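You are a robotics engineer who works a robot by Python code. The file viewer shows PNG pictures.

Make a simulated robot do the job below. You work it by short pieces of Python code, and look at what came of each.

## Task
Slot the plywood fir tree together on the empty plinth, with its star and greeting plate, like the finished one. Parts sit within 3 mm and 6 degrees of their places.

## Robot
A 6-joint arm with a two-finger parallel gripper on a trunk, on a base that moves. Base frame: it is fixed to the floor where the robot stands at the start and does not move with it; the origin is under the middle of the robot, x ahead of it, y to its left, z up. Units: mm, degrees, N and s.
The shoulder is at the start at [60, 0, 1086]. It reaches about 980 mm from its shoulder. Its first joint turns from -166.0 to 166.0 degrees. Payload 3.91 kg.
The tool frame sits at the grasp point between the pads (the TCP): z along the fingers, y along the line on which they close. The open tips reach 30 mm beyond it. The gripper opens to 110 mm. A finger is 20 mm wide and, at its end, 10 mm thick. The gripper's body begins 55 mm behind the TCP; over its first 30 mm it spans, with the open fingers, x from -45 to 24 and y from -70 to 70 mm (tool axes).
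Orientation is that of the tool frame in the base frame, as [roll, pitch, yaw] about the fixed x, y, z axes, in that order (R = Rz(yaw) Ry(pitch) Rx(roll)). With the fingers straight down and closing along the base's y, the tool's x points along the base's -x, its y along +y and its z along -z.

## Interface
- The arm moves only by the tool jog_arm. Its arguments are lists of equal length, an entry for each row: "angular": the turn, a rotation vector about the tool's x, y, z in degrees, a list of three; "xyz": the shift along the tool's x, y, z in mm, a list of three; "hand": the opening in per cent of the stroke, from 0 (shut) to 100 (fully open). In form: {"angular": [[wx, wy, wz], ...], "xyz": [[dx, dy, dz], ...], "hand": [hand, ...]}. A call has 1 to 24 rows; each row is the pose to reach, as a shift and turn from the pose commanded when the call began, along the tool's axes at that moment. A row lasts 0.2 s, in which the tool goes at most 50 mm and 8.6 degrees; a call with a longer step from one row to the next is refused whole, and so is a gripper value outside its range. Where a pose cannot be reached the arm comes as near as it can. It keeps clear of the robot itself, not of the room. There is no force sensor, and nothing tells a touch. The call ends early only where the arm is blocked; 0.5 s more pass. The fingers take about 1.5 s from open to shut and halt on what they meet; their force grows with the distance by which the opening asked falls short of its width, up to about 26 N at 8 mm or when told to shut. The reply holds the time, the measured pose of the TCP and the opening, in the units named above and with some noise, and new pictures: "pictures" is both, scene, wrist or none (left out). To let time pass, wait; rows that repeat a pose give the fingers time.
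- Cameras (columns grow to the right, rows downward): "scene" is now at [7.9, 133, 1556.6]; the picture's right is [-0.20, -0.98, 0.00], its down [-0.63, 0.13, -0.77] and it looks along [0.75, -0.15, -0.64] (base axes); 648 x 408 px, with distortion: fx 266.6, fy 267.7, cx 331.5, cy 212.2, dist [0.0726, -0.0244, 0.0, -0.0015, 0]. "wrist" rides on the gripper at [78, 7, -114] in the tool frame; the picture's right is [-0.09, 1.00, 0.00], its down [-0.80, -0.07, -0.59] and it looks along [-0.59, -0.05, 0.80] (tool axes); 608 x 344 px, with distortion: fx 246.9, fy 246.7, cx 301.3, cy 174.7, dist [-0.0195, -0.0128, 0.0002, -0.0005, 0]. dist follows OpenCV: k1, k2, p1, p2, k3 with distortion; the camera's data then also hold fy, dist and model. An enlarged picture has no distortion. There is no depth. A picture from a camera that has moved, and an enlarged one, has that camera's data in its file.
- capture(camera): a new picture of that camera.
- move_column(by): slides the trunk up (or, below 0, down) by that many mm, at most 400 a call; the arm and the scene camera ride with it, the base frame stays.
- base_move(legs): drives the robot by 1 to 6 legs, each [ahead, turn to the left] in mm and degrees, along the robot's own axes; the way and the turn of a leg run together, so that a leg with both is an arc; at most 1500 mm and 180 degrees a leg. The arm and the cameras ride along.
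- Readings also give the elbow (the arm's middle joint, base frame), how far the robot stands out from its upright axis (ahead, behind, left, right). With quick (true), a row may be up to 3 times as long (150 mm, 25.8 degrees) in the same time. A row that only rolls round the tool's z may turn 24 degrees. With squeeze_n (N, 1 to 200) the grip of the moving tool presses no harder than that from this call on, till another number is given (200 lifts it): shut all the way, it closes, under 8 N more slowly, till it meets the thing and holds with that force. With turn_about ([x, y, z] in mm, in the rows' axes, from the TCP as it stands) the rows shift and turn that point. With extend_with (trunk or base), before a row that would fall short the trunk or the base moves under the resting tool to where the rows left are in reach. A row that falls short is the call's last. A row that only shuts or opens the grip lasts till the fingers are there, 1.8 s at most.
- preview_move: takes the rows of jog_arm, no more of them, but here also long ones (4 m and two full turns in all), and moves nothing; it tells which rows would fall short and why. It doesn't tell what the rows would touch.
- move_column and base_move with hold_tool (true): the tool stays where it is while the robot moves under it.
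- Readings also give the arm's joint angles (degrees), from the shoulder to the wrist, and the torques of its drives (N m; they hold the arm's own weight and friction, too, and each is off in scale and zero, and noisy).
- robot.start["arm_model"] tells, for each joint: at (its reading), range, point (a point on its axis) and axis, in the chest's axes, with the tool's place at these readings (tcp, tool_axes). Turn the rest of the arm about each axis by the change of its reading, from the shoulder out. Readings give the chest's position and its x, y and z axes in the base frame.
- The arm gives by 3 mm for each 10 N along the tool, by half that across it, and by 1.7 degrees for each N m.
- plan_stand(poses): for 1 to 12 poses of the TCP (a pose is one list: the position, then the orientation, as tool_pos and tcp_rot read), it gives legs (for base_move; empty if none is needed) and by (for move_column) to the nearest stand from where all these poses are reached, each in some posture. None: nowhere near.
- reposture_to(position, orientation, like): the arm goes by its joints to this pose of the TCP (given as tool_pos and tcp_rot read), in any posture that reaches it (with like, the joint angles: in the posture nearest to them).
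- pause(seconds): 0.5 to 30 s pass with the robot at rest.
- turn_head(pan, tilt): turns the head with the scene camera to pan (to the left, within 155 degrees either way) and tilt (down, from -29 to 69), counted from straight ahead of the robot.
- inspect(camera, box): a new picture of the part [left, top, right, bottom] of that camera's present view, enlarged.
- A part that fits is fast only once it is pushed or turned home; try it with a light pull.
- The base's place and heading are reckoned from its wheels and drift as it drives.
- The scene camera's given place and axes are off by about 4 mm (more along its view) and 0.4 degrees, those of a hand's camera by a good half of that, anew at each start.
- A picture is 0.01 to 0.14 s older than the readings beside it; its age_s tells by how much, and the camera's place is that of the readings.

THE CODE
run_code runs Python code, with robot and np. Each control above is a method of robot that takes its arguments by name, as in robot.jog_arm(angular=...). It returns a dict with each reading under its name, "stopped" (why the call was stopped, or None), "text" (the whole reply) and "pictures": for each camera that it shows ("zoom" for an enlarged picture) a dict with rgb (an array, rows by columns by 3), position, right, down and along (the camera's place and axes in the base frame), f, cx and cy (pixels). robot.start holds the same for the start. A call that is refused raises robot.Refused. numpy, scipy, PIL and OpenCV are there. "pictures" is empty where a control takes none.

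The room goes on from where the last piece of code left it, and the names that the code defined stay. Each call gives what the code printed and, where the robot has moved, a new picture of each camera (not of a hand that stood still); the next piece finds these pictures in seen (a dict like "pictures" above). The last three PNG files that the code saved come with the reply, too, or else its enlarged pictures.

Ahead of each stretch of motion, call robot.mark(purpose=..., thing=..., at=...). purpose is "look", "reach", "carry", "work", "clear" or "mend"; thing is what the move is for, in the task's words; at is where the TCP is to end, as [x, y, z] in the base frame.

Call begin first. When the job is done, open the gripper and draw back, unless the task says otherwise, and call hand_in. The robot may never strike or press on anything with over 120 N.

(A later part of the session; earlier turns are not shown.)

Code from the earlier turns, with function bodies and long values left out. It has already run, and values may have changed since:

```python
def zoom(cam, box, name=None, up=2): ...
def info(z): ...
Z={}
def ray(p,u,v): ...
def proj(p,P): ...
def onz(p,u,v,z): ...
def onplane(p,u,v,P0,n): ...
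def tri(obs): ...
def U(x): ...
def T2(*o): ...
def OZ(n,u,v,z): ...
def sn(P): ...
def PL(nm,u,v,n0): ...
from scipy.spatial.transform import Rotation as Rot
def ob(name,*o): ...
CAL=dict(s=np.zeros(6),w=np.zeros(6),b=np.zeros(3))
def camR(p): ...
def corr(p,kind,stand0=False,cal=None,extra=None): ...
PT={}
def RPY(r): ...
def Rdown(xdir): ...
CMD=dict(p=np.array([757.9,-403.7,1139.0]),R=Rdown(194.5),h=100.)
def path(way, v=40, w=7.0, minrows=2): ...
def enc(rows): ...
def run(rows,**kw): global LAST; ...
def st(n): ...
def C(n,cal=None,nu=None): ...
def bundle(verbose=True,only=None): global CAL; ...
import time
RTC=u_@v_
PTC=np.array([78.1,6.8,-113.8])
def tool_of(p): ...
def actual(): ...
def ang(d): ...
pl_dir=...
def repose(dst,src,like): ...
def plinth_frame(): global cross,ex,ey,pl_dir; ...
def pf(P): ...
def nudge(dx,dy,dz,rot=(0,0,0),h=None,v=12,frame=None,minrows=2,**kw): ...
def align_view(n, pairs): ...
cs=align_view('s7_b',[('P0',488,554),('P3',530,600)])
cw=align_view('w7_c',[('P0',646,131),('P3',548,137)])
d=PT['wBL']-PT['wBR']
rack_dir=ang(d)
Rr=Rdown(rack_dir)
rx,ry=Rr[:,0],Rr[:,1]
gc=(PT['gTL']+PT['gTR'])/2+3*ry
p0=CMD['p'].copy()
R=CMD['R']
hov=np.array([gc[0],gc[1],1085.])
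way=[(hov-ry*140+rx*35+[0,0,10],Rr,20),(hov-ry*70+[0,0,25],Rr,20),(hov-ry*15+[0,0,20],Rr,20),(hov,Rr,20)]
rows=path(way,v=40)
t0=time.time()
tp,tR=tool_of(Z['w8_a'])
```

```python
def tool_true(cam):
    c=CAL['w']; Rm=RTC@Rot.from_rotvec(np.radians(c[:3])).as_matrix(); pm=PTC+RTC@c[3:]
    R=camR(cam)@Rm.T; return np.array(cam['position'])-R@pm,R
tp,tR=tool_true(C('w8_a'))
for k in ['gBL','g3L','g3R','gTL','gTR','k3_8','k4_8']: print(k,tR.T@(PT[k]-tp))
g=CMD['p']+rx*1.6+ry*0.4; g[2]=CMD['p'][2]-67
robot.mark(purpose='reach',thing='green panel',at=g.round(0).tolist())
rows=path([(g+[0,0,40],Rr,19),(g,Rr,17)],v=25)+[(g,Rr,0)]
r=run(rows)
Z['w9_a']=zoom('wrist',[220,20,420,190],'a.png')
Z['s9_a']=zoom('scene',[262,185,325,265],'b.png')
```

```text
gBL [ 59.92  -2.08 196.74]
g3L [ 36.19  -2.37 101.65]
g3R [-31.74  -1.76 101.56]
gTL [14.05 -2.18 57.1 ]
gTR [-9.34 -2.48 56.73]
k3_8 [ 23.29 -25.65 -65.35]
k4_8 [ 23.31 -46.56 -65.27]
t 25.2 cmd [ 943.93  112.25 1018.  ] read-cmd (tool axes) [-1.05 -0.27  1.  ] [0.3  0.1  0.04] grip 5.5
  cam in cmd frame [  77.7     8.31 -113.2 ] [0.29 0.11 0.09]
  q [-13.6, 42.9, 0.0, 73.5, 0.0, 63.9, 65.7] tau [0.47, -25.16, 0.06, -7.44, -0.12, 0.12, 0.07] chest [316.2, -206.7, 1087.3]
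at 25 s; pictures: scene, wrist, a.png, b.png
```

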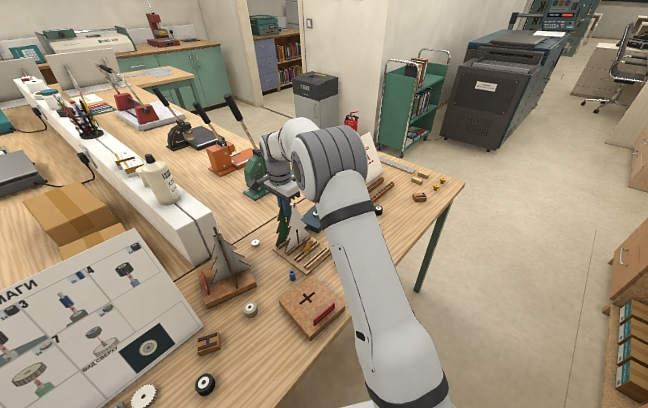

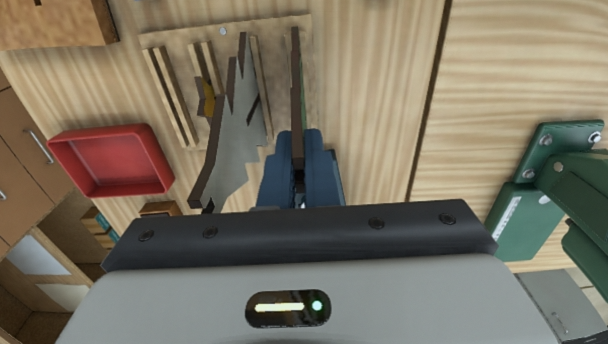

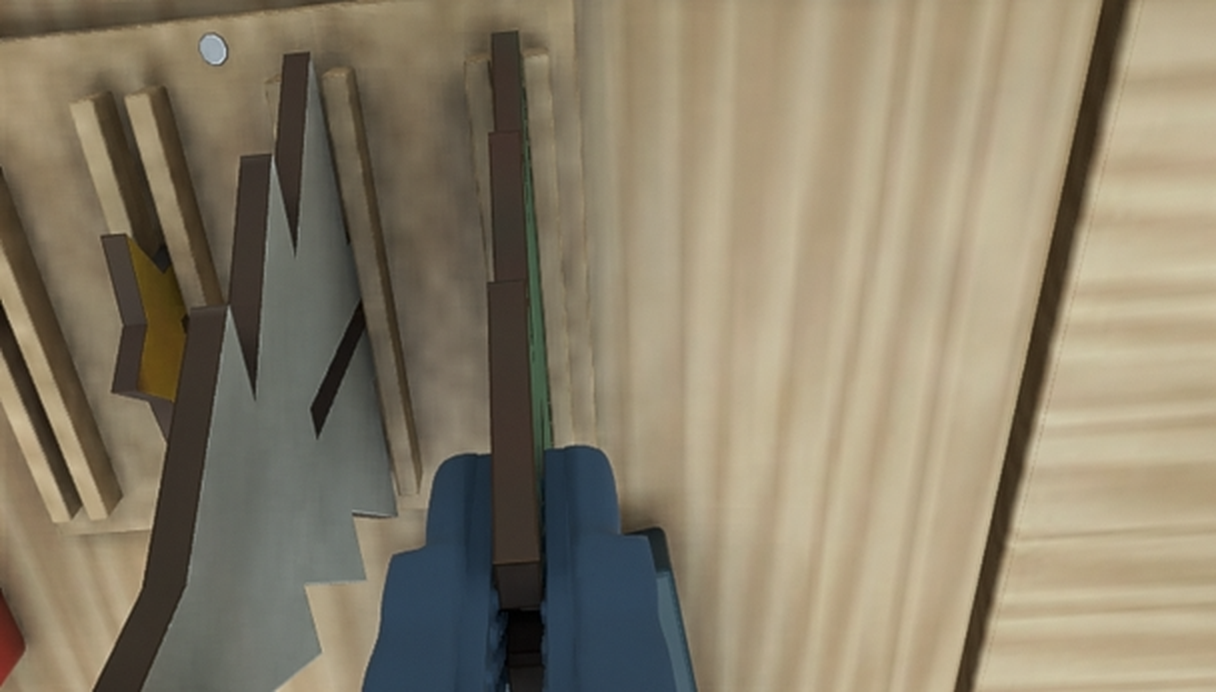

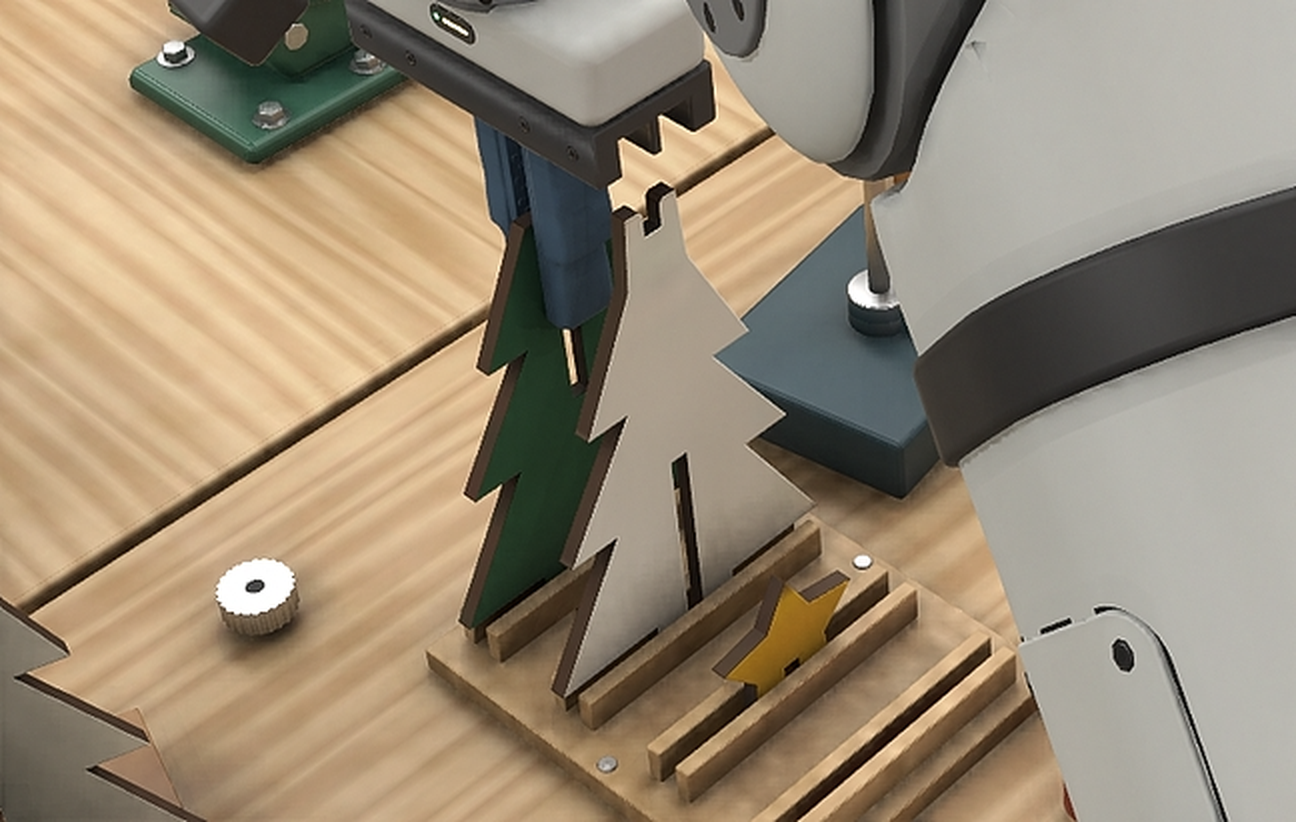

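```python
Rp=Rdown(pl_dir)
p0=CMD['p'].copy()
tgt=np.array([cross[0],cross[1],1041.5])-ex*0.8
robot.mark(purpose='carry',thing='green panel',at=[round(cross[0]),round(cross[1]),1017])
way=[(p0+[0,0,35],Rr,0),(p0+[0,0,150]+rx*30,Rr,0),(p0+[0,0,188]+rx*48-ry*18,Rr,0),(p0+[0,0,188]+rx*70-ry*85,Rdown((rack_dir+pl_dir)/2),0),(tgt+[0,0,45]+ey*12,Rp,0),(tgt+[0,0,15],Rp,0),(tgt,Rp,0)]
rows=path(way,v=36)
print(len(rows),robot.preview_move(**enc(rows))['text'])
r=run(rows)
Z['w10_a']=zoom('wrist',[220,0,420,130],'a.png')
Z['s10_a']=zoom('scene',[278,262,342,322],'b.png')
Z['s10_b']=zoom('scene',[270,225,345,325],'c.png')
```

```text
16 every row is in reach
t 28.8 cmd [ 710.27   15.34 1041.5 ] read-cmd (tool axes) [-0.89 -0.02 -0.2 ] [-0.3  -0.    0.07] grip 5.5
  cam in cmd frame [  76.71    7.16 -113.7 ] [-0.21  0.09  0.06]
  q [-17.1, 9.2, 0.0, 124.5, 0.2, 46.0, 75.6] tau [0.04, -12.43, -0.24, -6.14, -0.01, 0.0, 0.12] chest [316.0, -206.8, 1087.3]
at 29 s; pictures: scene, wrist, a.png, b.png, c.png
```

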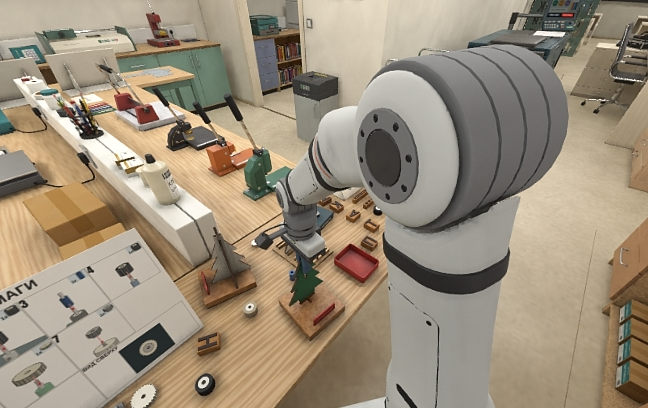

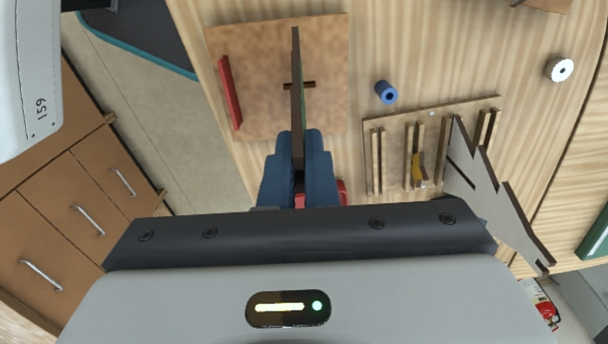

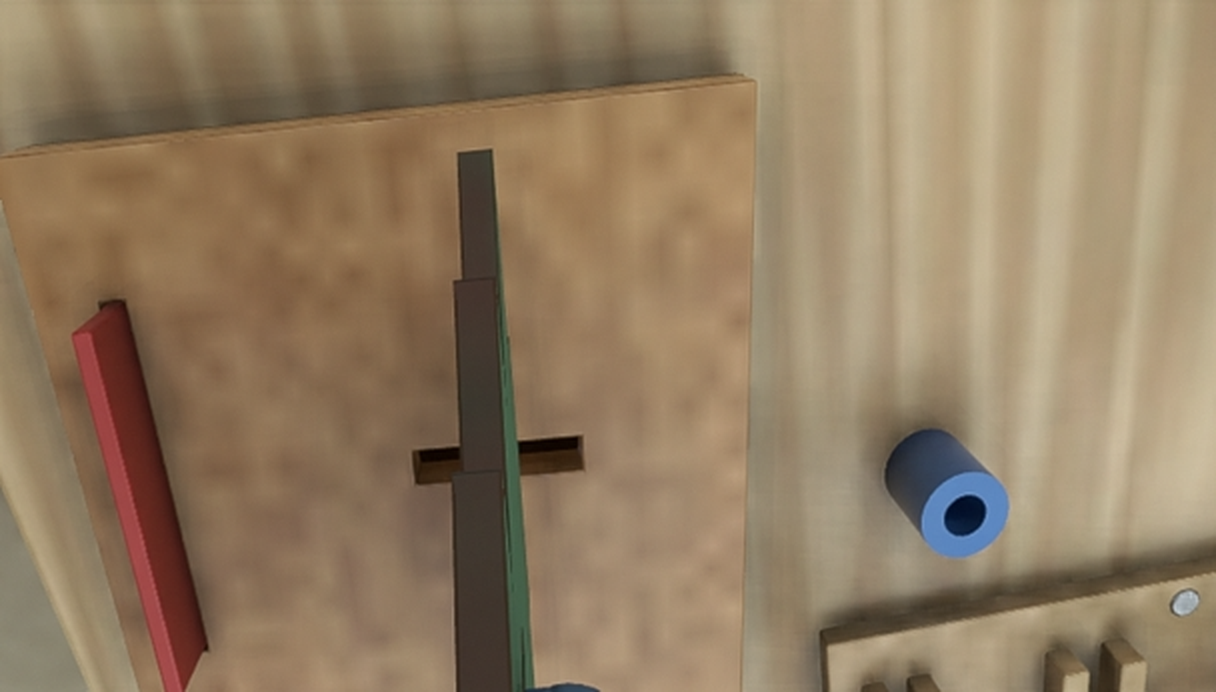

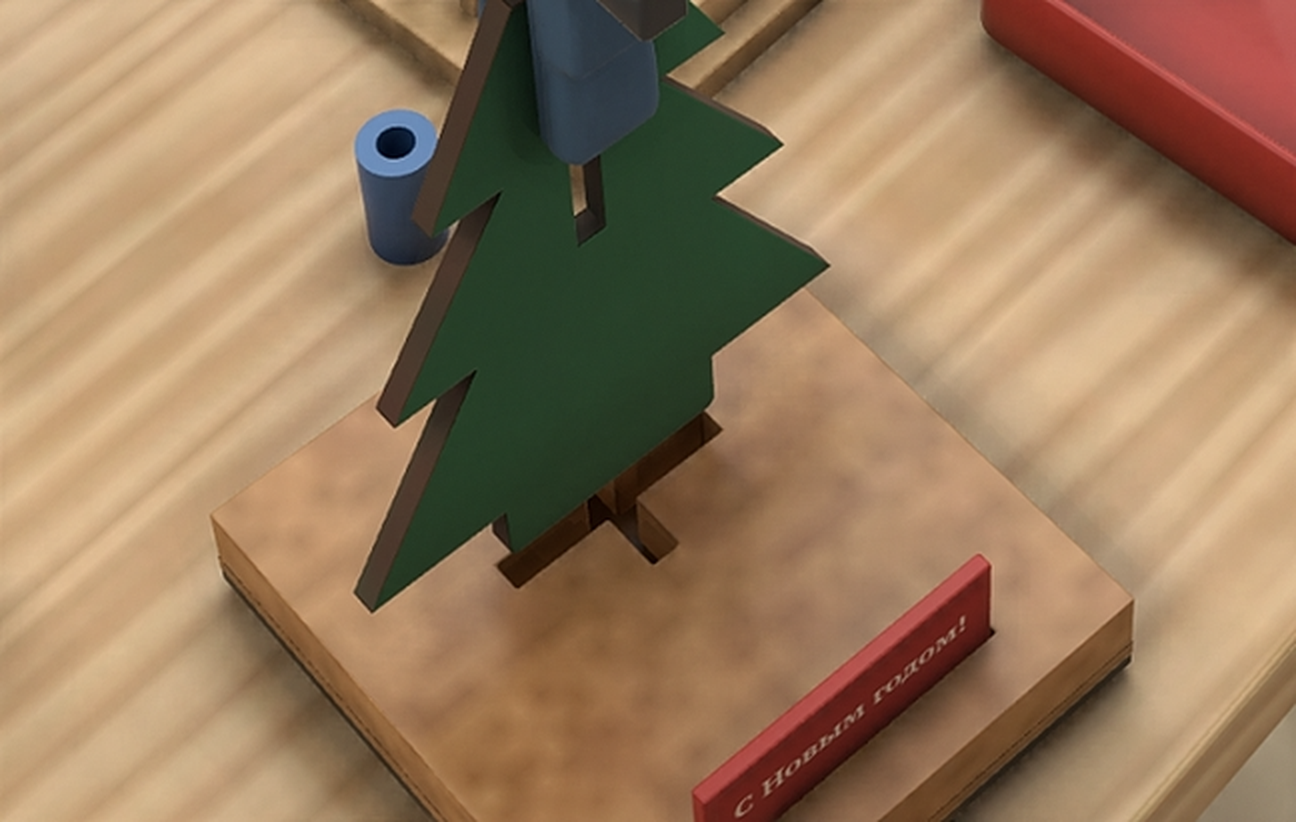

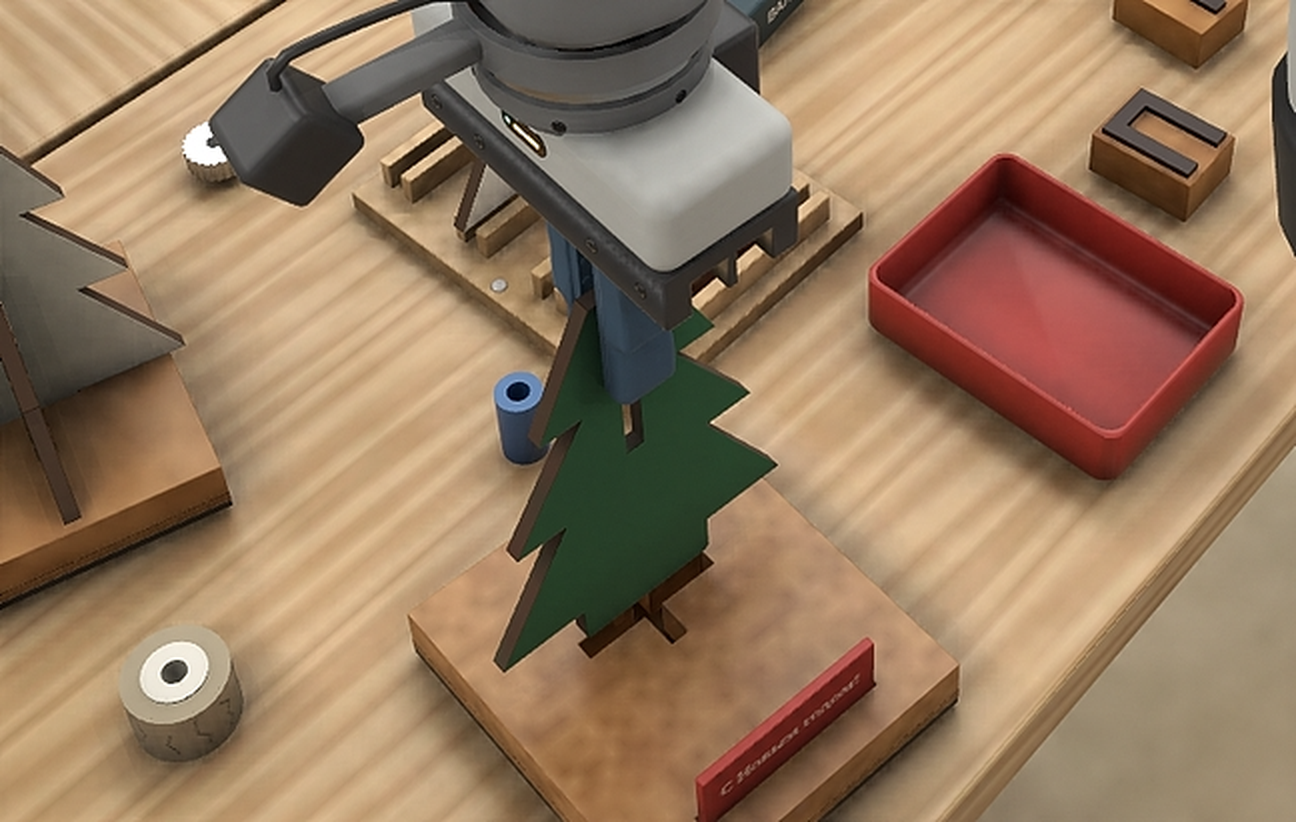

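```python
cw=align_view('w10_a',[('pa',756,80),('S0',582,435),('S1',584,470),('S3',413,450),('S2',415,486),('blue',965,515),('screw1',1184,602)])
cs=align_view('s10_a',[('pa',211,516),('pc',1134,599),('L0',497,567),('L3',517,589),('L2',723,429),('S2',679,543),('S3',654,565),('blue',395,142)])
G={}
for nm,a,b in [('Bf',(457,152),(373,612)),('Bb',(492,149),(354,594)),('2f',(454,282),(394,428)),('2b',(495,278),(376,409)),('3f',(452,474),(431,236)),('3b',(502,471),(412,217))]:
    X,e=tri([(cw,U(a[0]),U(a[1])),(cs,U(b[0]),U(b[1]))]); G[nm]=X; print(nm,pf(X),e)
tp,tR=tool_true(cw); print('tool',pf(tp),np.degrees(Rot.from_matrix(Rdown(pl_dir).T@tR).as_rotvec()))
for k in G: print(k,tR.T@(G[k]-tp))
P0=np.mean([G['Bf'],G['2f'],G['3f']],0)
for nm,q in dict(BL=(373,612),BR=(831,266),tabL=(506,513),tabR=(712,357),tabLb=(509,545),tabRb=(713,398),r2=(784,144),r3=(725,33),slotL=(578,247),slotR=(606,226)).items():
    X=onplane(cs,U(q[0]),U(q[1]),P0,tR[:,1]); print(nm,pf(X),tR.T@(X-tp))
for k in ('L0','L1','L2','L3'): print(k,pf(PT[k]))
Z['s10_c']=zoom('scene',[293,284,321,310],'b.png')
```

```text
w10_a shift [ 0.03  0.07 -0.01 -0.23  0.63  0.35] res 1.2547823628381423
s10_a shift [-0.   -0.    0.02  0.02  0.07  0.04] res 0.9308347328127411
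Bf [57.48 -1.58 24.12] [0.17, 0.17]
Bb [57.52  4.32 23.38] [0.02, 0.02]
2f [46.42 -1.67 73.79] [0.13, 0.13]
2b [46.34  4.1  73.34] [0.11, 0.11]
3f [ 33.38  -1.91 119.41] [0.09, 0.09]
3b [ 33.16   3.97 118.94] [0.01, 0.01]
tool [ -1.35   1.16 154.83] [-0.27  0.12  0.01]
Bf [ 58.56  -3.37 130.82]
Bb [ 58.6    2.53 131.59]
2f [47.6  -3.22 81.12]
2b [47.52  2.55 81.6 ]
3f [34.66 -3.25 35.48]
3b [34.44  2.63 35.97]
BL [57.26 -1.49 23.88] [ 58.34  -3.28 131.06]
BR [-58.58  -1.52  23.48] [-57.5   -3.28 131.22]
tabL [25.59 -1.49 23.3 ] [ 26.67  -3.28 131.57]
tabR [-26.6   -1.51  23.23] [-25.52  -3.28 131.54]
tabLb [25.87 -1.44 12.34] [ 26.92  -3.28 142.54]
tabRb [-26.17  -1.44   9.34] [-25.12  -3.28 145.43]
r2 [-47.51  -1.75  73.81] [-46.32  -3.28  80.91]
r3 [-34.52  -1.95 118.64] [-33.24  -3.28  36.1 ]
slotL [ 2.76 -1.8  87.56] [ 3.97 -3.28 67.26]
slotR [-3.94 -1.8  87.8 ] [-2.73 -3.28 67.01]
L0 [26.59  3.5   0.05]
L1 [-26.58   3.61   0.02]
L2 [-26.67  -3.6    0.  ]
L3 [26.71 -3.62 -0.01]
at 29 s; pictures: b.png
```

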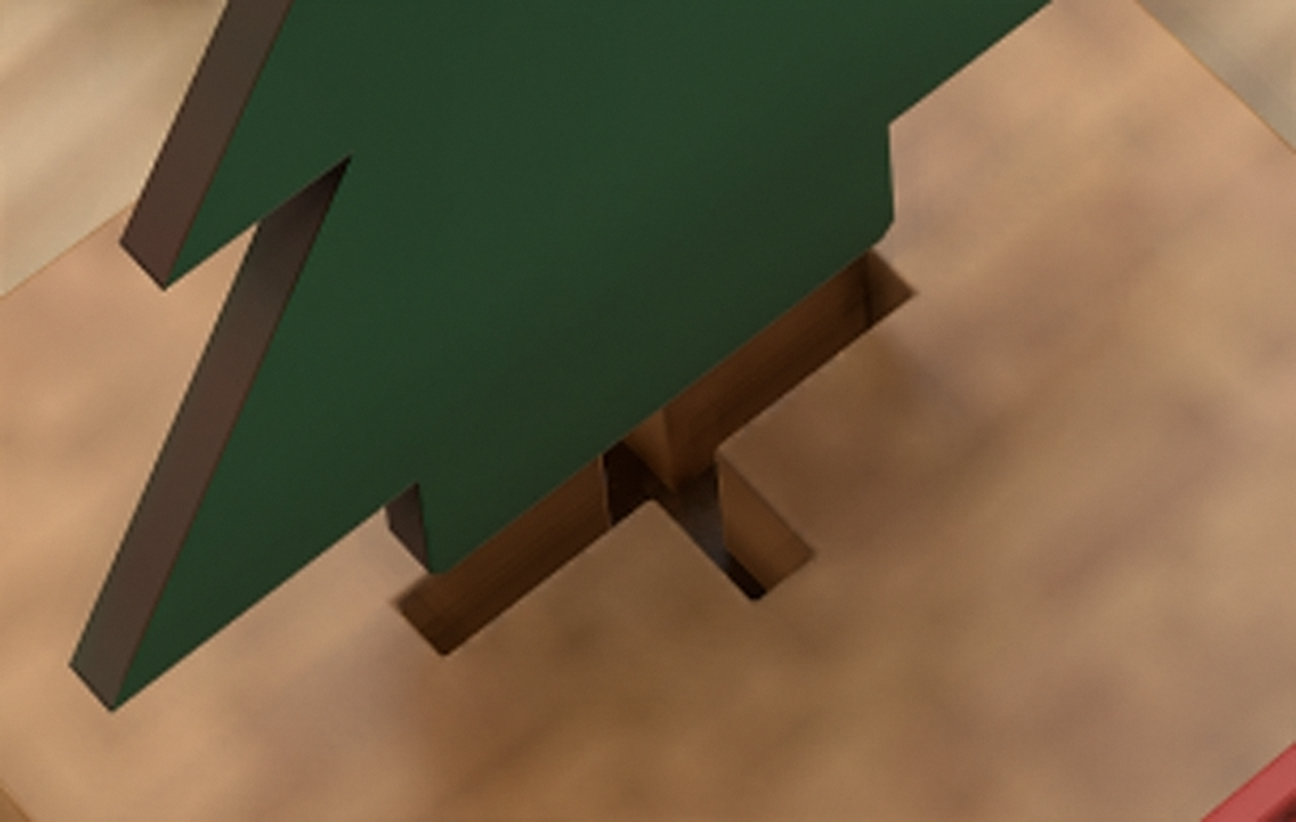

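```python
r=nudge(0.5,-1.3,-6)
Z['w11_a']=zoom('wrist',[220,0,420,130],'a.png')
Z['s11_a']=zoom('scene',[278,262,342,322],'b.png')
Z['s11_c']=zoom('scene',[293,284,321,310],'c.png')
```

```text
t 29.4 cmd [ 709.01   14.75 1035.5 ] read-cmd (tool axes) [1.45 0.62 0.6 ] [-0.3  -0.    0.07] grip 5.5
  cam in cmd frame [  78.34    8.07 -113.2 ] [-0.27  0.09  0.06]
  q [-17.2, 9.7, 0.0, 125.1, 0.1, 44.9, 75.7] tau [0.37, -12.7, -0.35, -6.54, -0.03, 0.03, -0.03] chest [316.1, -206.7, 1087.3]
at 29 s; pictures: scene, wrist, a.png, b.png, c.png
```

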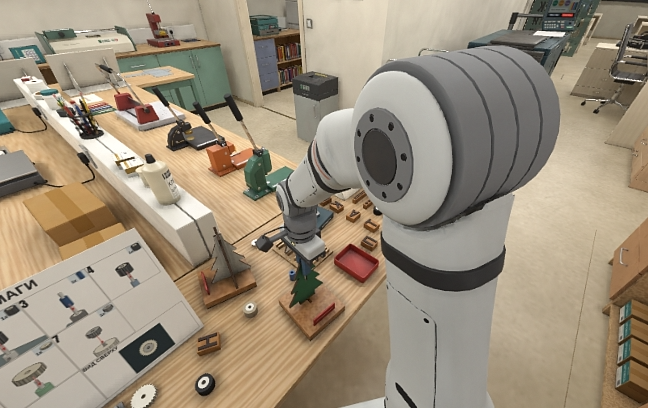

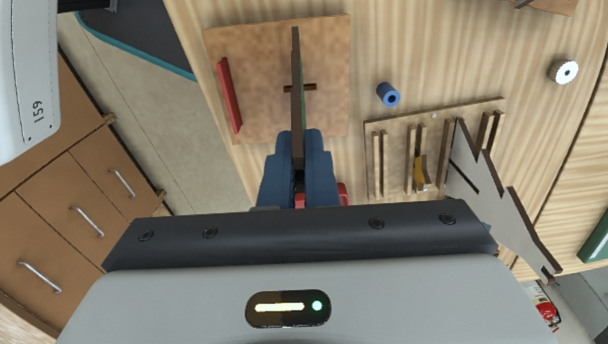

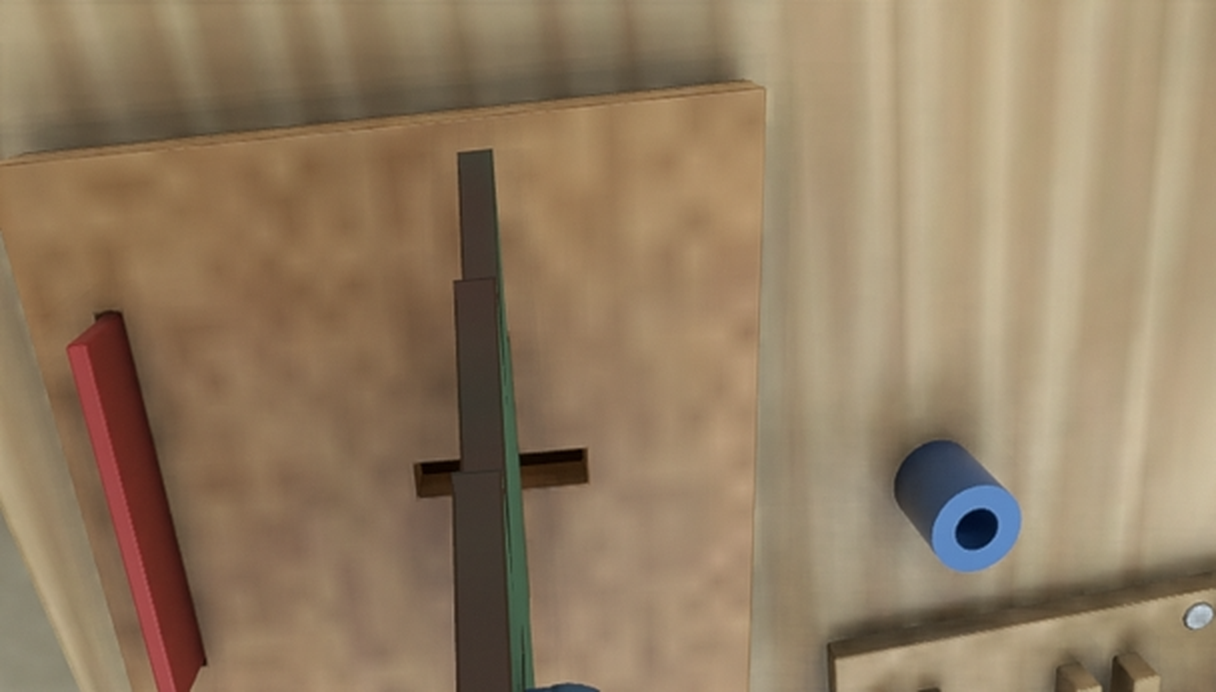

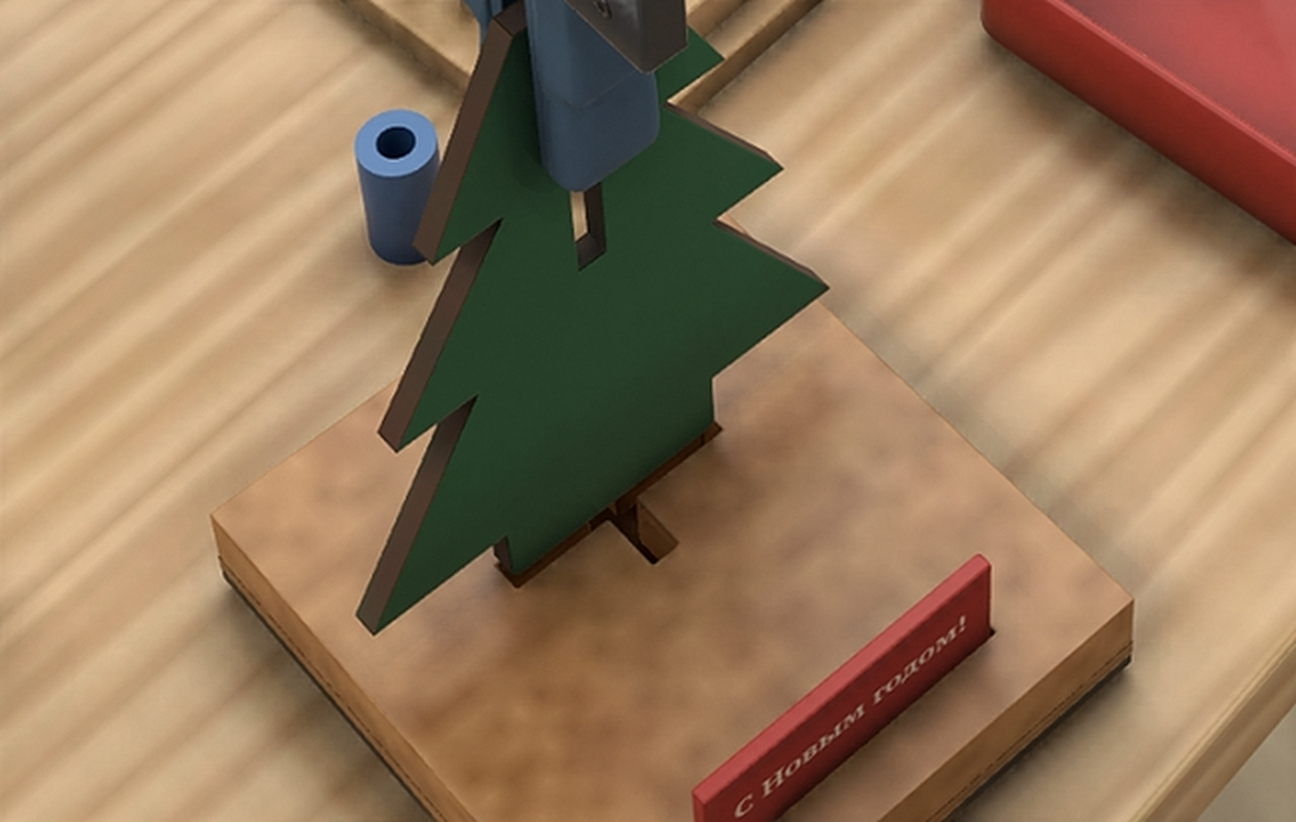

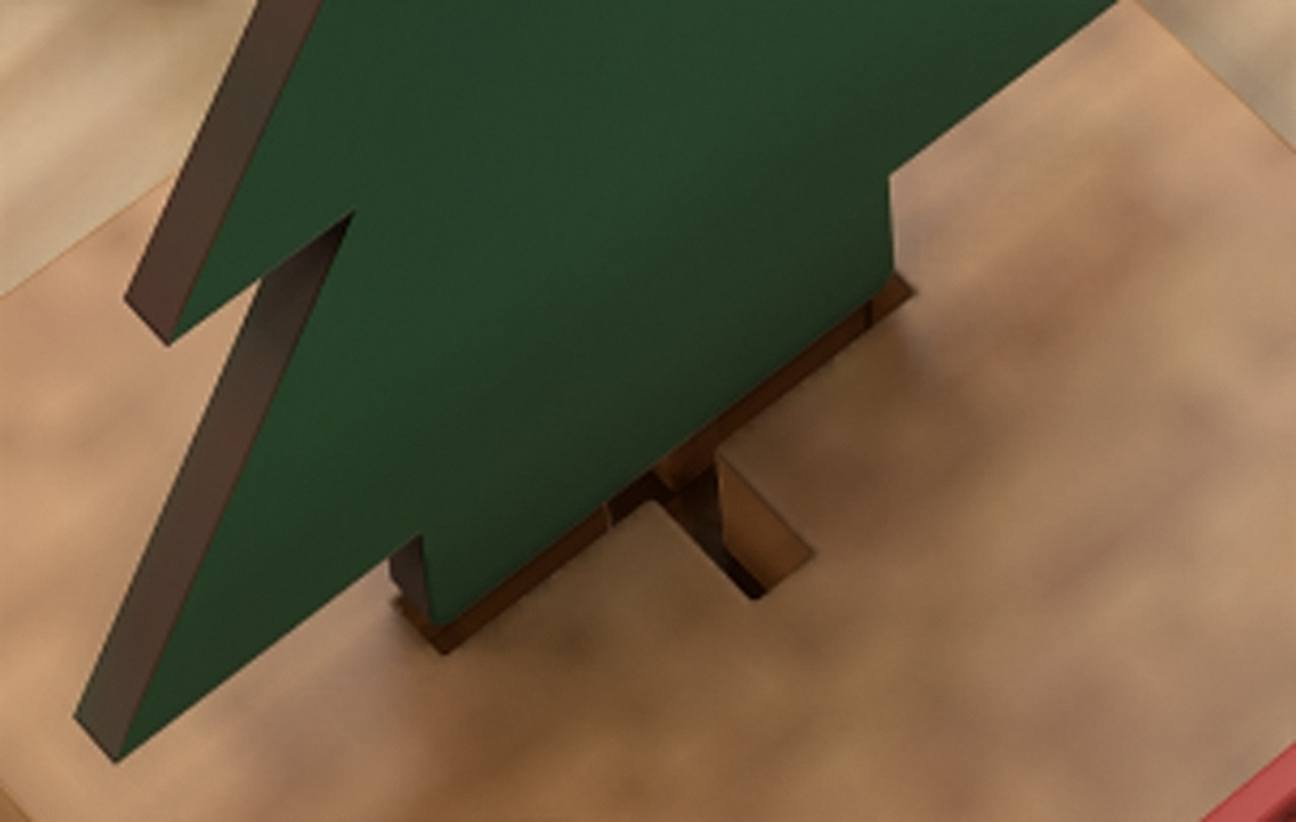

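```python
cw=align_view('w11_a',[('pa',766,88),('S0',587,448),('S1',589,483),('S3',414,463),('S2',417,499),('blue',976,528),('screw1',1198,615)])
cs=align_view('s11_a',[('pa',211,516),('pc',1134,599),('L0',497,567),('L3',517,589),('L2',723,429),('S2',679,543),('S3',654,565),('blue',395,142)])
G={}
for nm,a,b in [('Bf',(457,152),(375,636)),('Bb',(492,149),(356,616)),('2f',(454,282),(397,453)),('2b',(495,278),(378,433)),('3f',(452,474),(433,265)),('3b',(502,471),(413,245))]:
    X,e=tri([(cw,U(a[0]),U(a[1])),(cs,U(b[0]),U(b[1]))]); G[nm]=X; print(nm,pf(X),e)
tp,tR=tool_true(cw); print('tool',pf(tp),np.degrees(Rot.from_matrix(Rdown(pl_dir).T@tR).as_rotvec()))
P0=np.mean([G['Bf'],G['2f'],G['3f']],0)
for nm,q in dict(BL=(375,636),BR=(831,287),tabL=(508,536),tabR=(712,378)).items():
    X=onplane(cs,U(q[0]),U(q[1]),P0,tR[:,1]); print(nm,pf(X))
```

```text
w11_a shift [-0.04  0.04 -0.    0.14 -0.27  0.51] res 1.4371794046024888
s11_a shift [-0.   -0.    0.02  0.01  0.06  0.05] res 0.928585634481351
Bf [58.34 -2.24 17.46] [0.19, 0.19]
Bb [58.37  3.66 17.37] [0.06, 0.06]
2f [47.21 -2.39 67.3 ] [0.02, 0.02]
2b [47.24  3.41 67.29] [0.01, 0.01]
3f [ 34.25  -2.65 112.52] [0.07, 0.07]
3b [ 34.17   3.26 112.46] [0.03, 0.03]
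tool [ -0.27   0.43 148.59] [-0.3   0.04  0.03]
BL [58.09 -2.17 17.24]
BR [-57.79  -2.22  17.74]
tabL [26.25 -2.18 16.8 ]
tabR [-25.71  -2.21  17.62]
at 29 s; pictures: none, as the robot has not moved
```

```python
p0=CMD['p'].copy(); R=CMD['R']; q=p0-0.75*ey-0.15*ex
r=run([(q,R,0),(q-[0,0,1.5],R,0),(q-[0,0,3.5],R,0),(q-[0,0,6],R,0)])
Z['w12_a']=zoom('wrist',[220,0,420,130],'a.png')
Z['s12_c']=zoom('scene',[293,284,321,310],'c.png')
```

```text
t 30.6 cmd [ 708.6    14.11 1029.5 ] read-cmd (tool axes) [0.26 0.85 0.3 ] [0.1  0.   0.17] grip 5.5
  cam in cmd frame [  77.51    7.95 -113.9 ] [0.02 0.04 0.02]
  q [-17.2, 10.3, 0.0, 125.3, 0.0, 44.4, 75.7] tau [1.07, -13.42, -0.43, -5.9, -0.15, 0.61, 0.05] chest [315.7, -207.7, 1085.7]
at 31 s; pictures: scene, wrist, a.png, c.png
```

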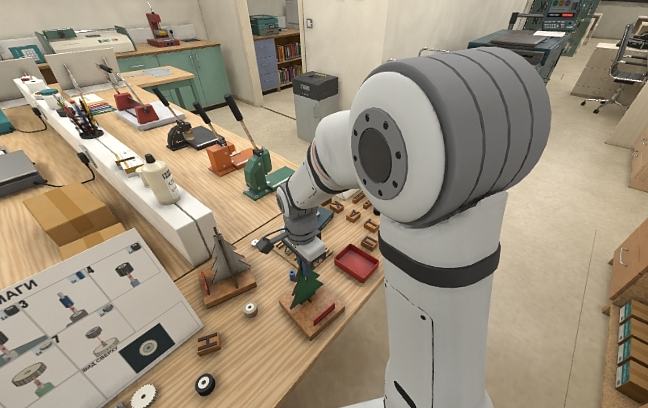

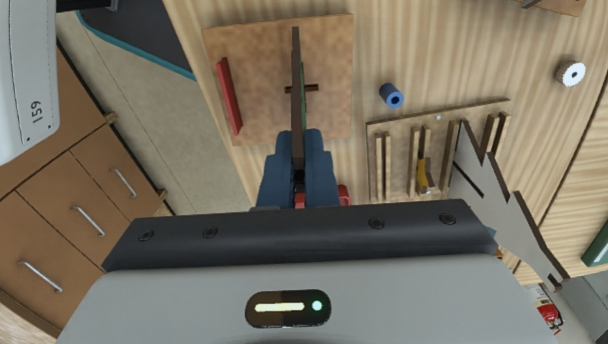

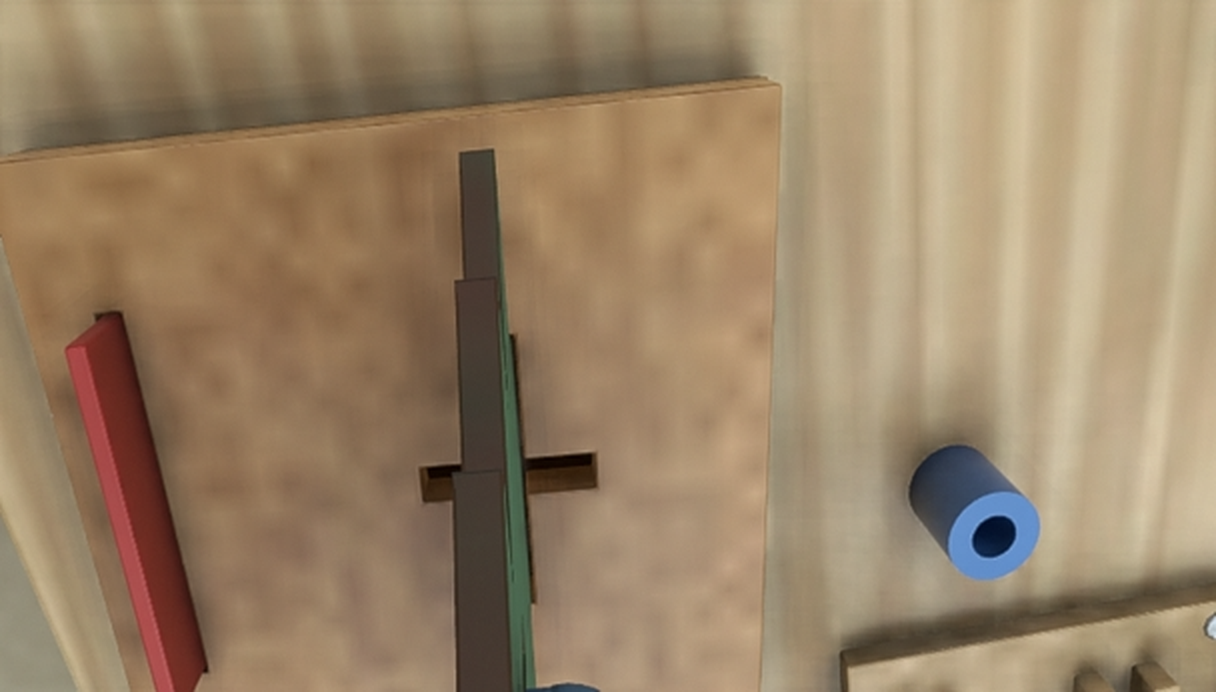

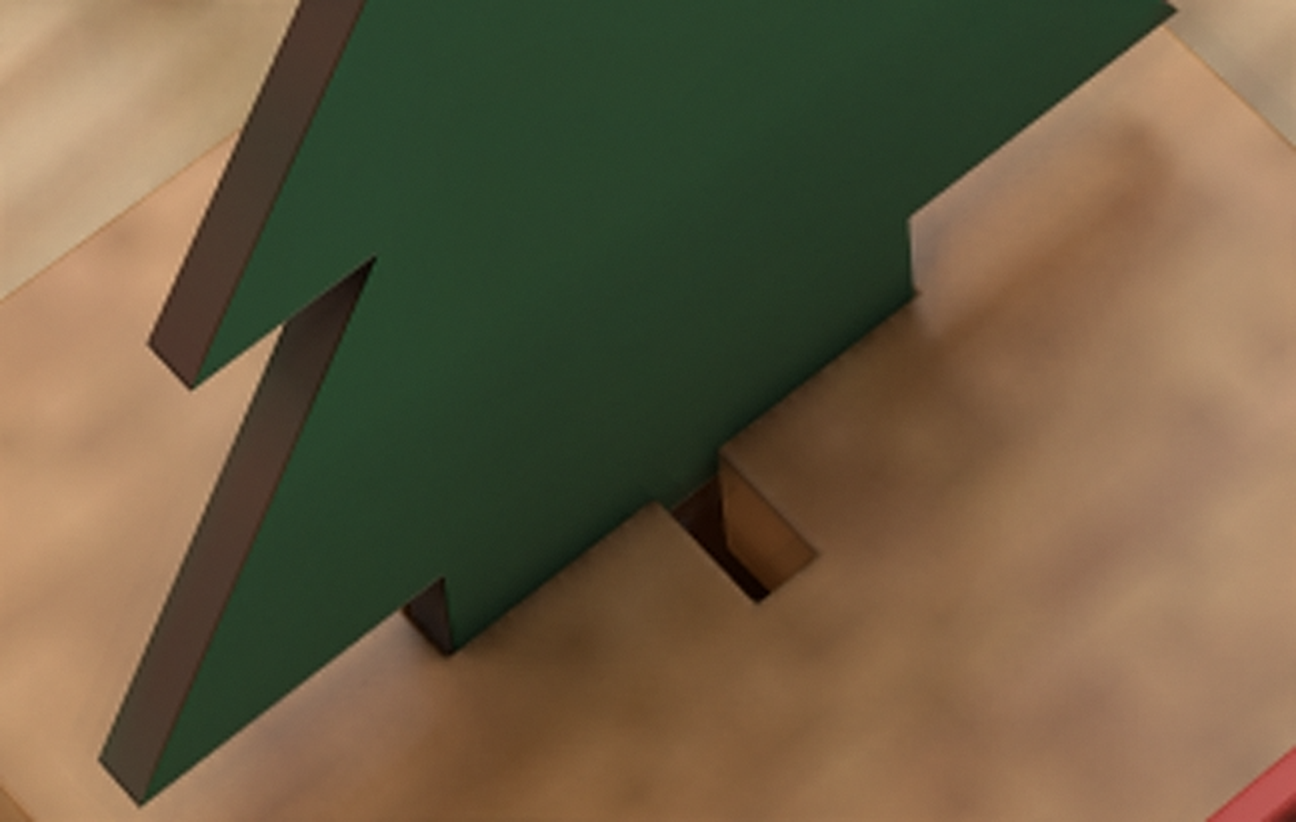

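```python
robot.mark(purpose='work',thing='green panel',at=[709,14,1016])
r=nudge(0.2,0.5,-14.5,v=5)
Z['w13_a']=zoom('wrist',[220,0,420,130],'a.png')
Z['s13_a']=zoom('scene',[278,262,342,322],'b.png')
Z['s13_c']=zoom('scene',[289,288,321,314],'c.png')
```

```text
t 31.7 cmd [ 708.8    14.61 1015.  ] read-cmd (tool axes) [-0.95  1.46 -3.  ] [0.1  0.   0.17] grip 5.5
  cam in cmd frame [  77.21    9.08 -116.5 ] [ 0.13 -0.    0.01]
  q [-17.2, 11.7, 0.0, 125.9, -0.1, 42.6, 75.8] tau [0.85, -9.98, -0.24, -4.63, -0.06, 0.17, -0.03] chest [314.4, -206.7, 1086.1]
at 32 s; pictures: scene, wrist, a.png, b.png, c.png
```

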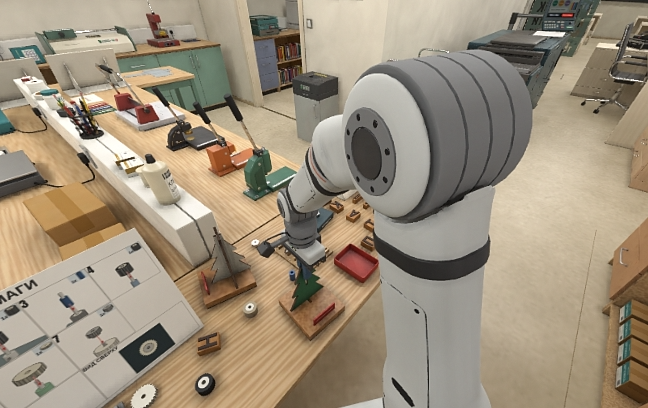

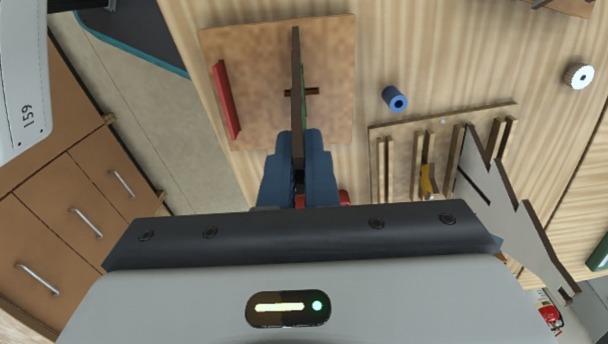

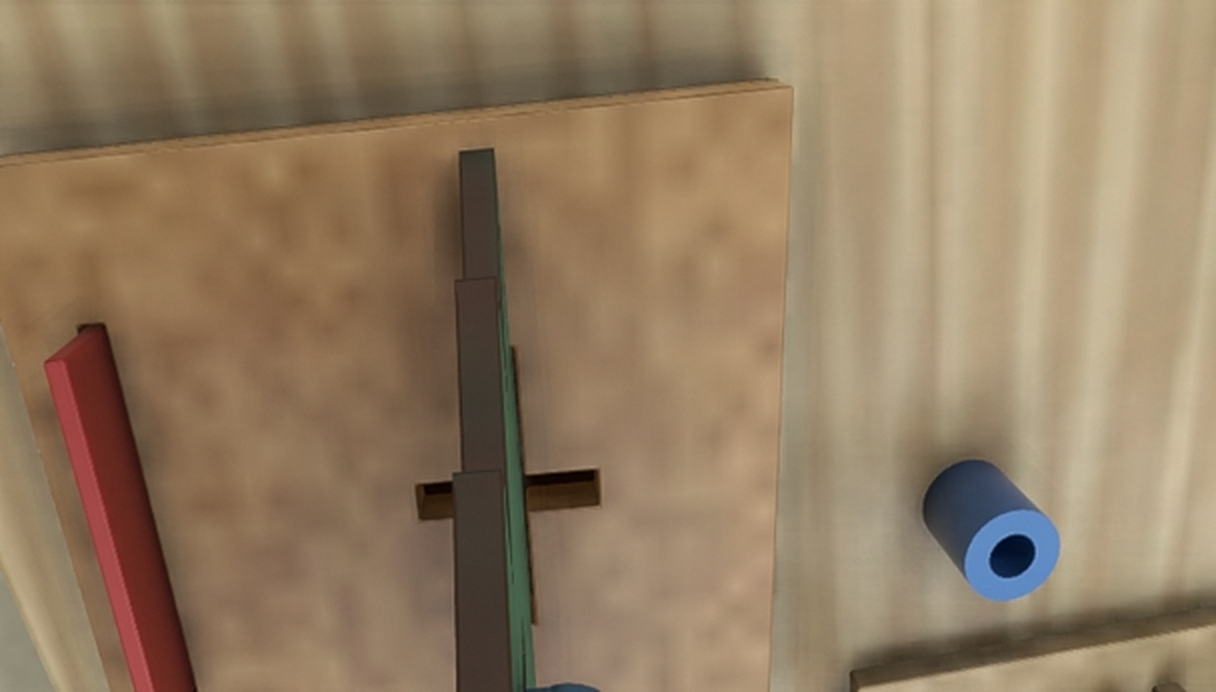

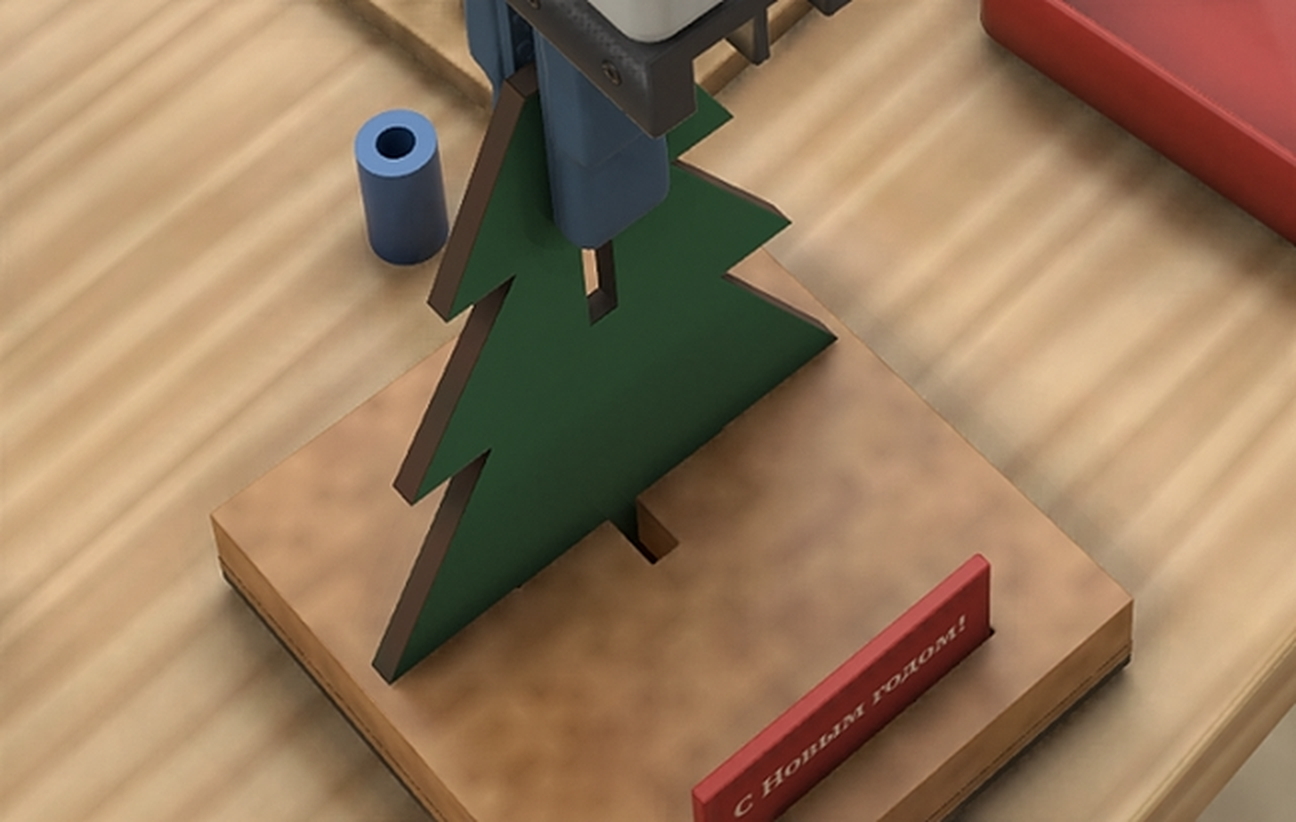

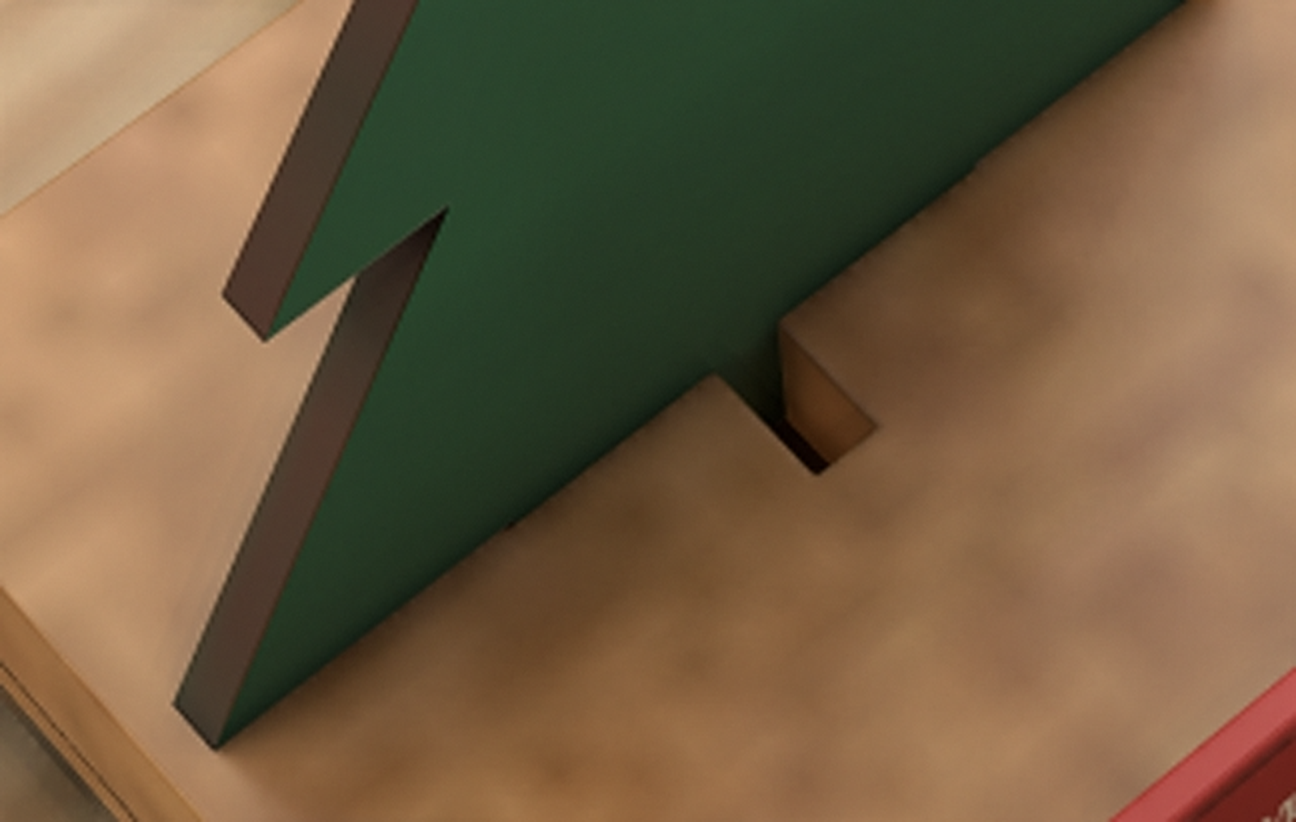

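```python
cw=align_view('w13_a',[('pa',793,87),('S0',599,468),('S1',601,504),('S3',416,484),('S2',419,521),('blue',1012,555)])
cs=align_view('s13_a',[('pa',211,516),('pc',1134,599),('S2',679,543),('S3',654,565),('blue',395,142)])
G={}
for nm,a,b in [('Bf',(459,151),(391,685)),('Bb',(494,148),(372,665)),('2f',(455,281),(412,506)),('2b',(496,277),(393,486)),('3f',(452,474),(447,323)),('3b',(502,471),(427,302))]:
    X,e=tri([(cw,U(a[0]),U(a[1])),(cs,U(b[0]),U(b[1]))]); G[nm]=X; print(nm,pf(X),e)
tp,tR=tool_true(cw); print('tool',pf(tp),np.degrees(Rot.from_matrix(Rdown(pl_dir).T@tR).as_rotvec()))
P0=np.mean([G['Bf'],G['2f'],G['3f']],0)
for nm,q in dict(BL=(391,685),BR=(839,338),r2=(792,222),r3=(734,116),slotL=(591,326),slotR=(618,305)).items():
    X=onplane(cs,U(q[0]),U(q[1]),P0,tR[:,1]); print(nm,pf(X))
wc=(PT['wTL']+PT['wTR'])/2+3*ry
for k in ('wBL','wBR','w2L','w2R','w3L','w3R','wsL','wsR','wnL','wnR','wTL','wTR'): print(k,Rr.T@(PT[k]-wc))
```

```text
w13_a shift [-0.02 -0.   -0.03 -0.31 -0.34  0.23] res 1.1538915511784467
s13_a shift [-0.   -0.01  0.01  0.04  0.07 -0.02] res 0.3586242593531779
Bf [57.41 -3.38  0.12] [0.16, 0.16]
Bb [57.48  2.52  0.11] [0.02, 0.02]
2f [46.39 -3.32 50.09] [0.03, 0.03]
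2b [46.45  2.48 50.15] [0.07, 0.07]
3f [33.42 -3.38 95.15] [0.06, 0.06]
3b [33.4   2.54 95.41] [0.12, 0.12]
tool [ -1.2   -0.   131.25] [ 0.15 -0.02 -0.01]
BL [57.29 -3.49  0.24]
BR [-58.52  -3.46   0.44]
r2 [-47.4   -3.33  50.43]
r3 [-34.53  -3.22  95.19]
slotL [ 2.69 -3.31 64.16]
slotR [-3.93 -3.31 64.49]
wBL [ 57.99  -3.19 165.53]
wBR [-57.3   -3.05 165.5 ]
w2L [ 46.86  -3.16 115.61]
w2R [-46.92  -3.28 115.63]
w3L [34.05 -3.27 70.65]
w3R [-33.67  -3.22  70.61]
wsL [  3.08  -3.11 101.97]
wsR [ -3.4   -2.9  102.16]
wnL [ 3.23 -2.81 10.47]
wnR [-3.1  -3.45  9.74]
wTL [ 9.83 -2.89  0.14]
wTR [-9.83 -3.11 -0.14]
at 32 s; pictures: none, as the robot has not moved
```

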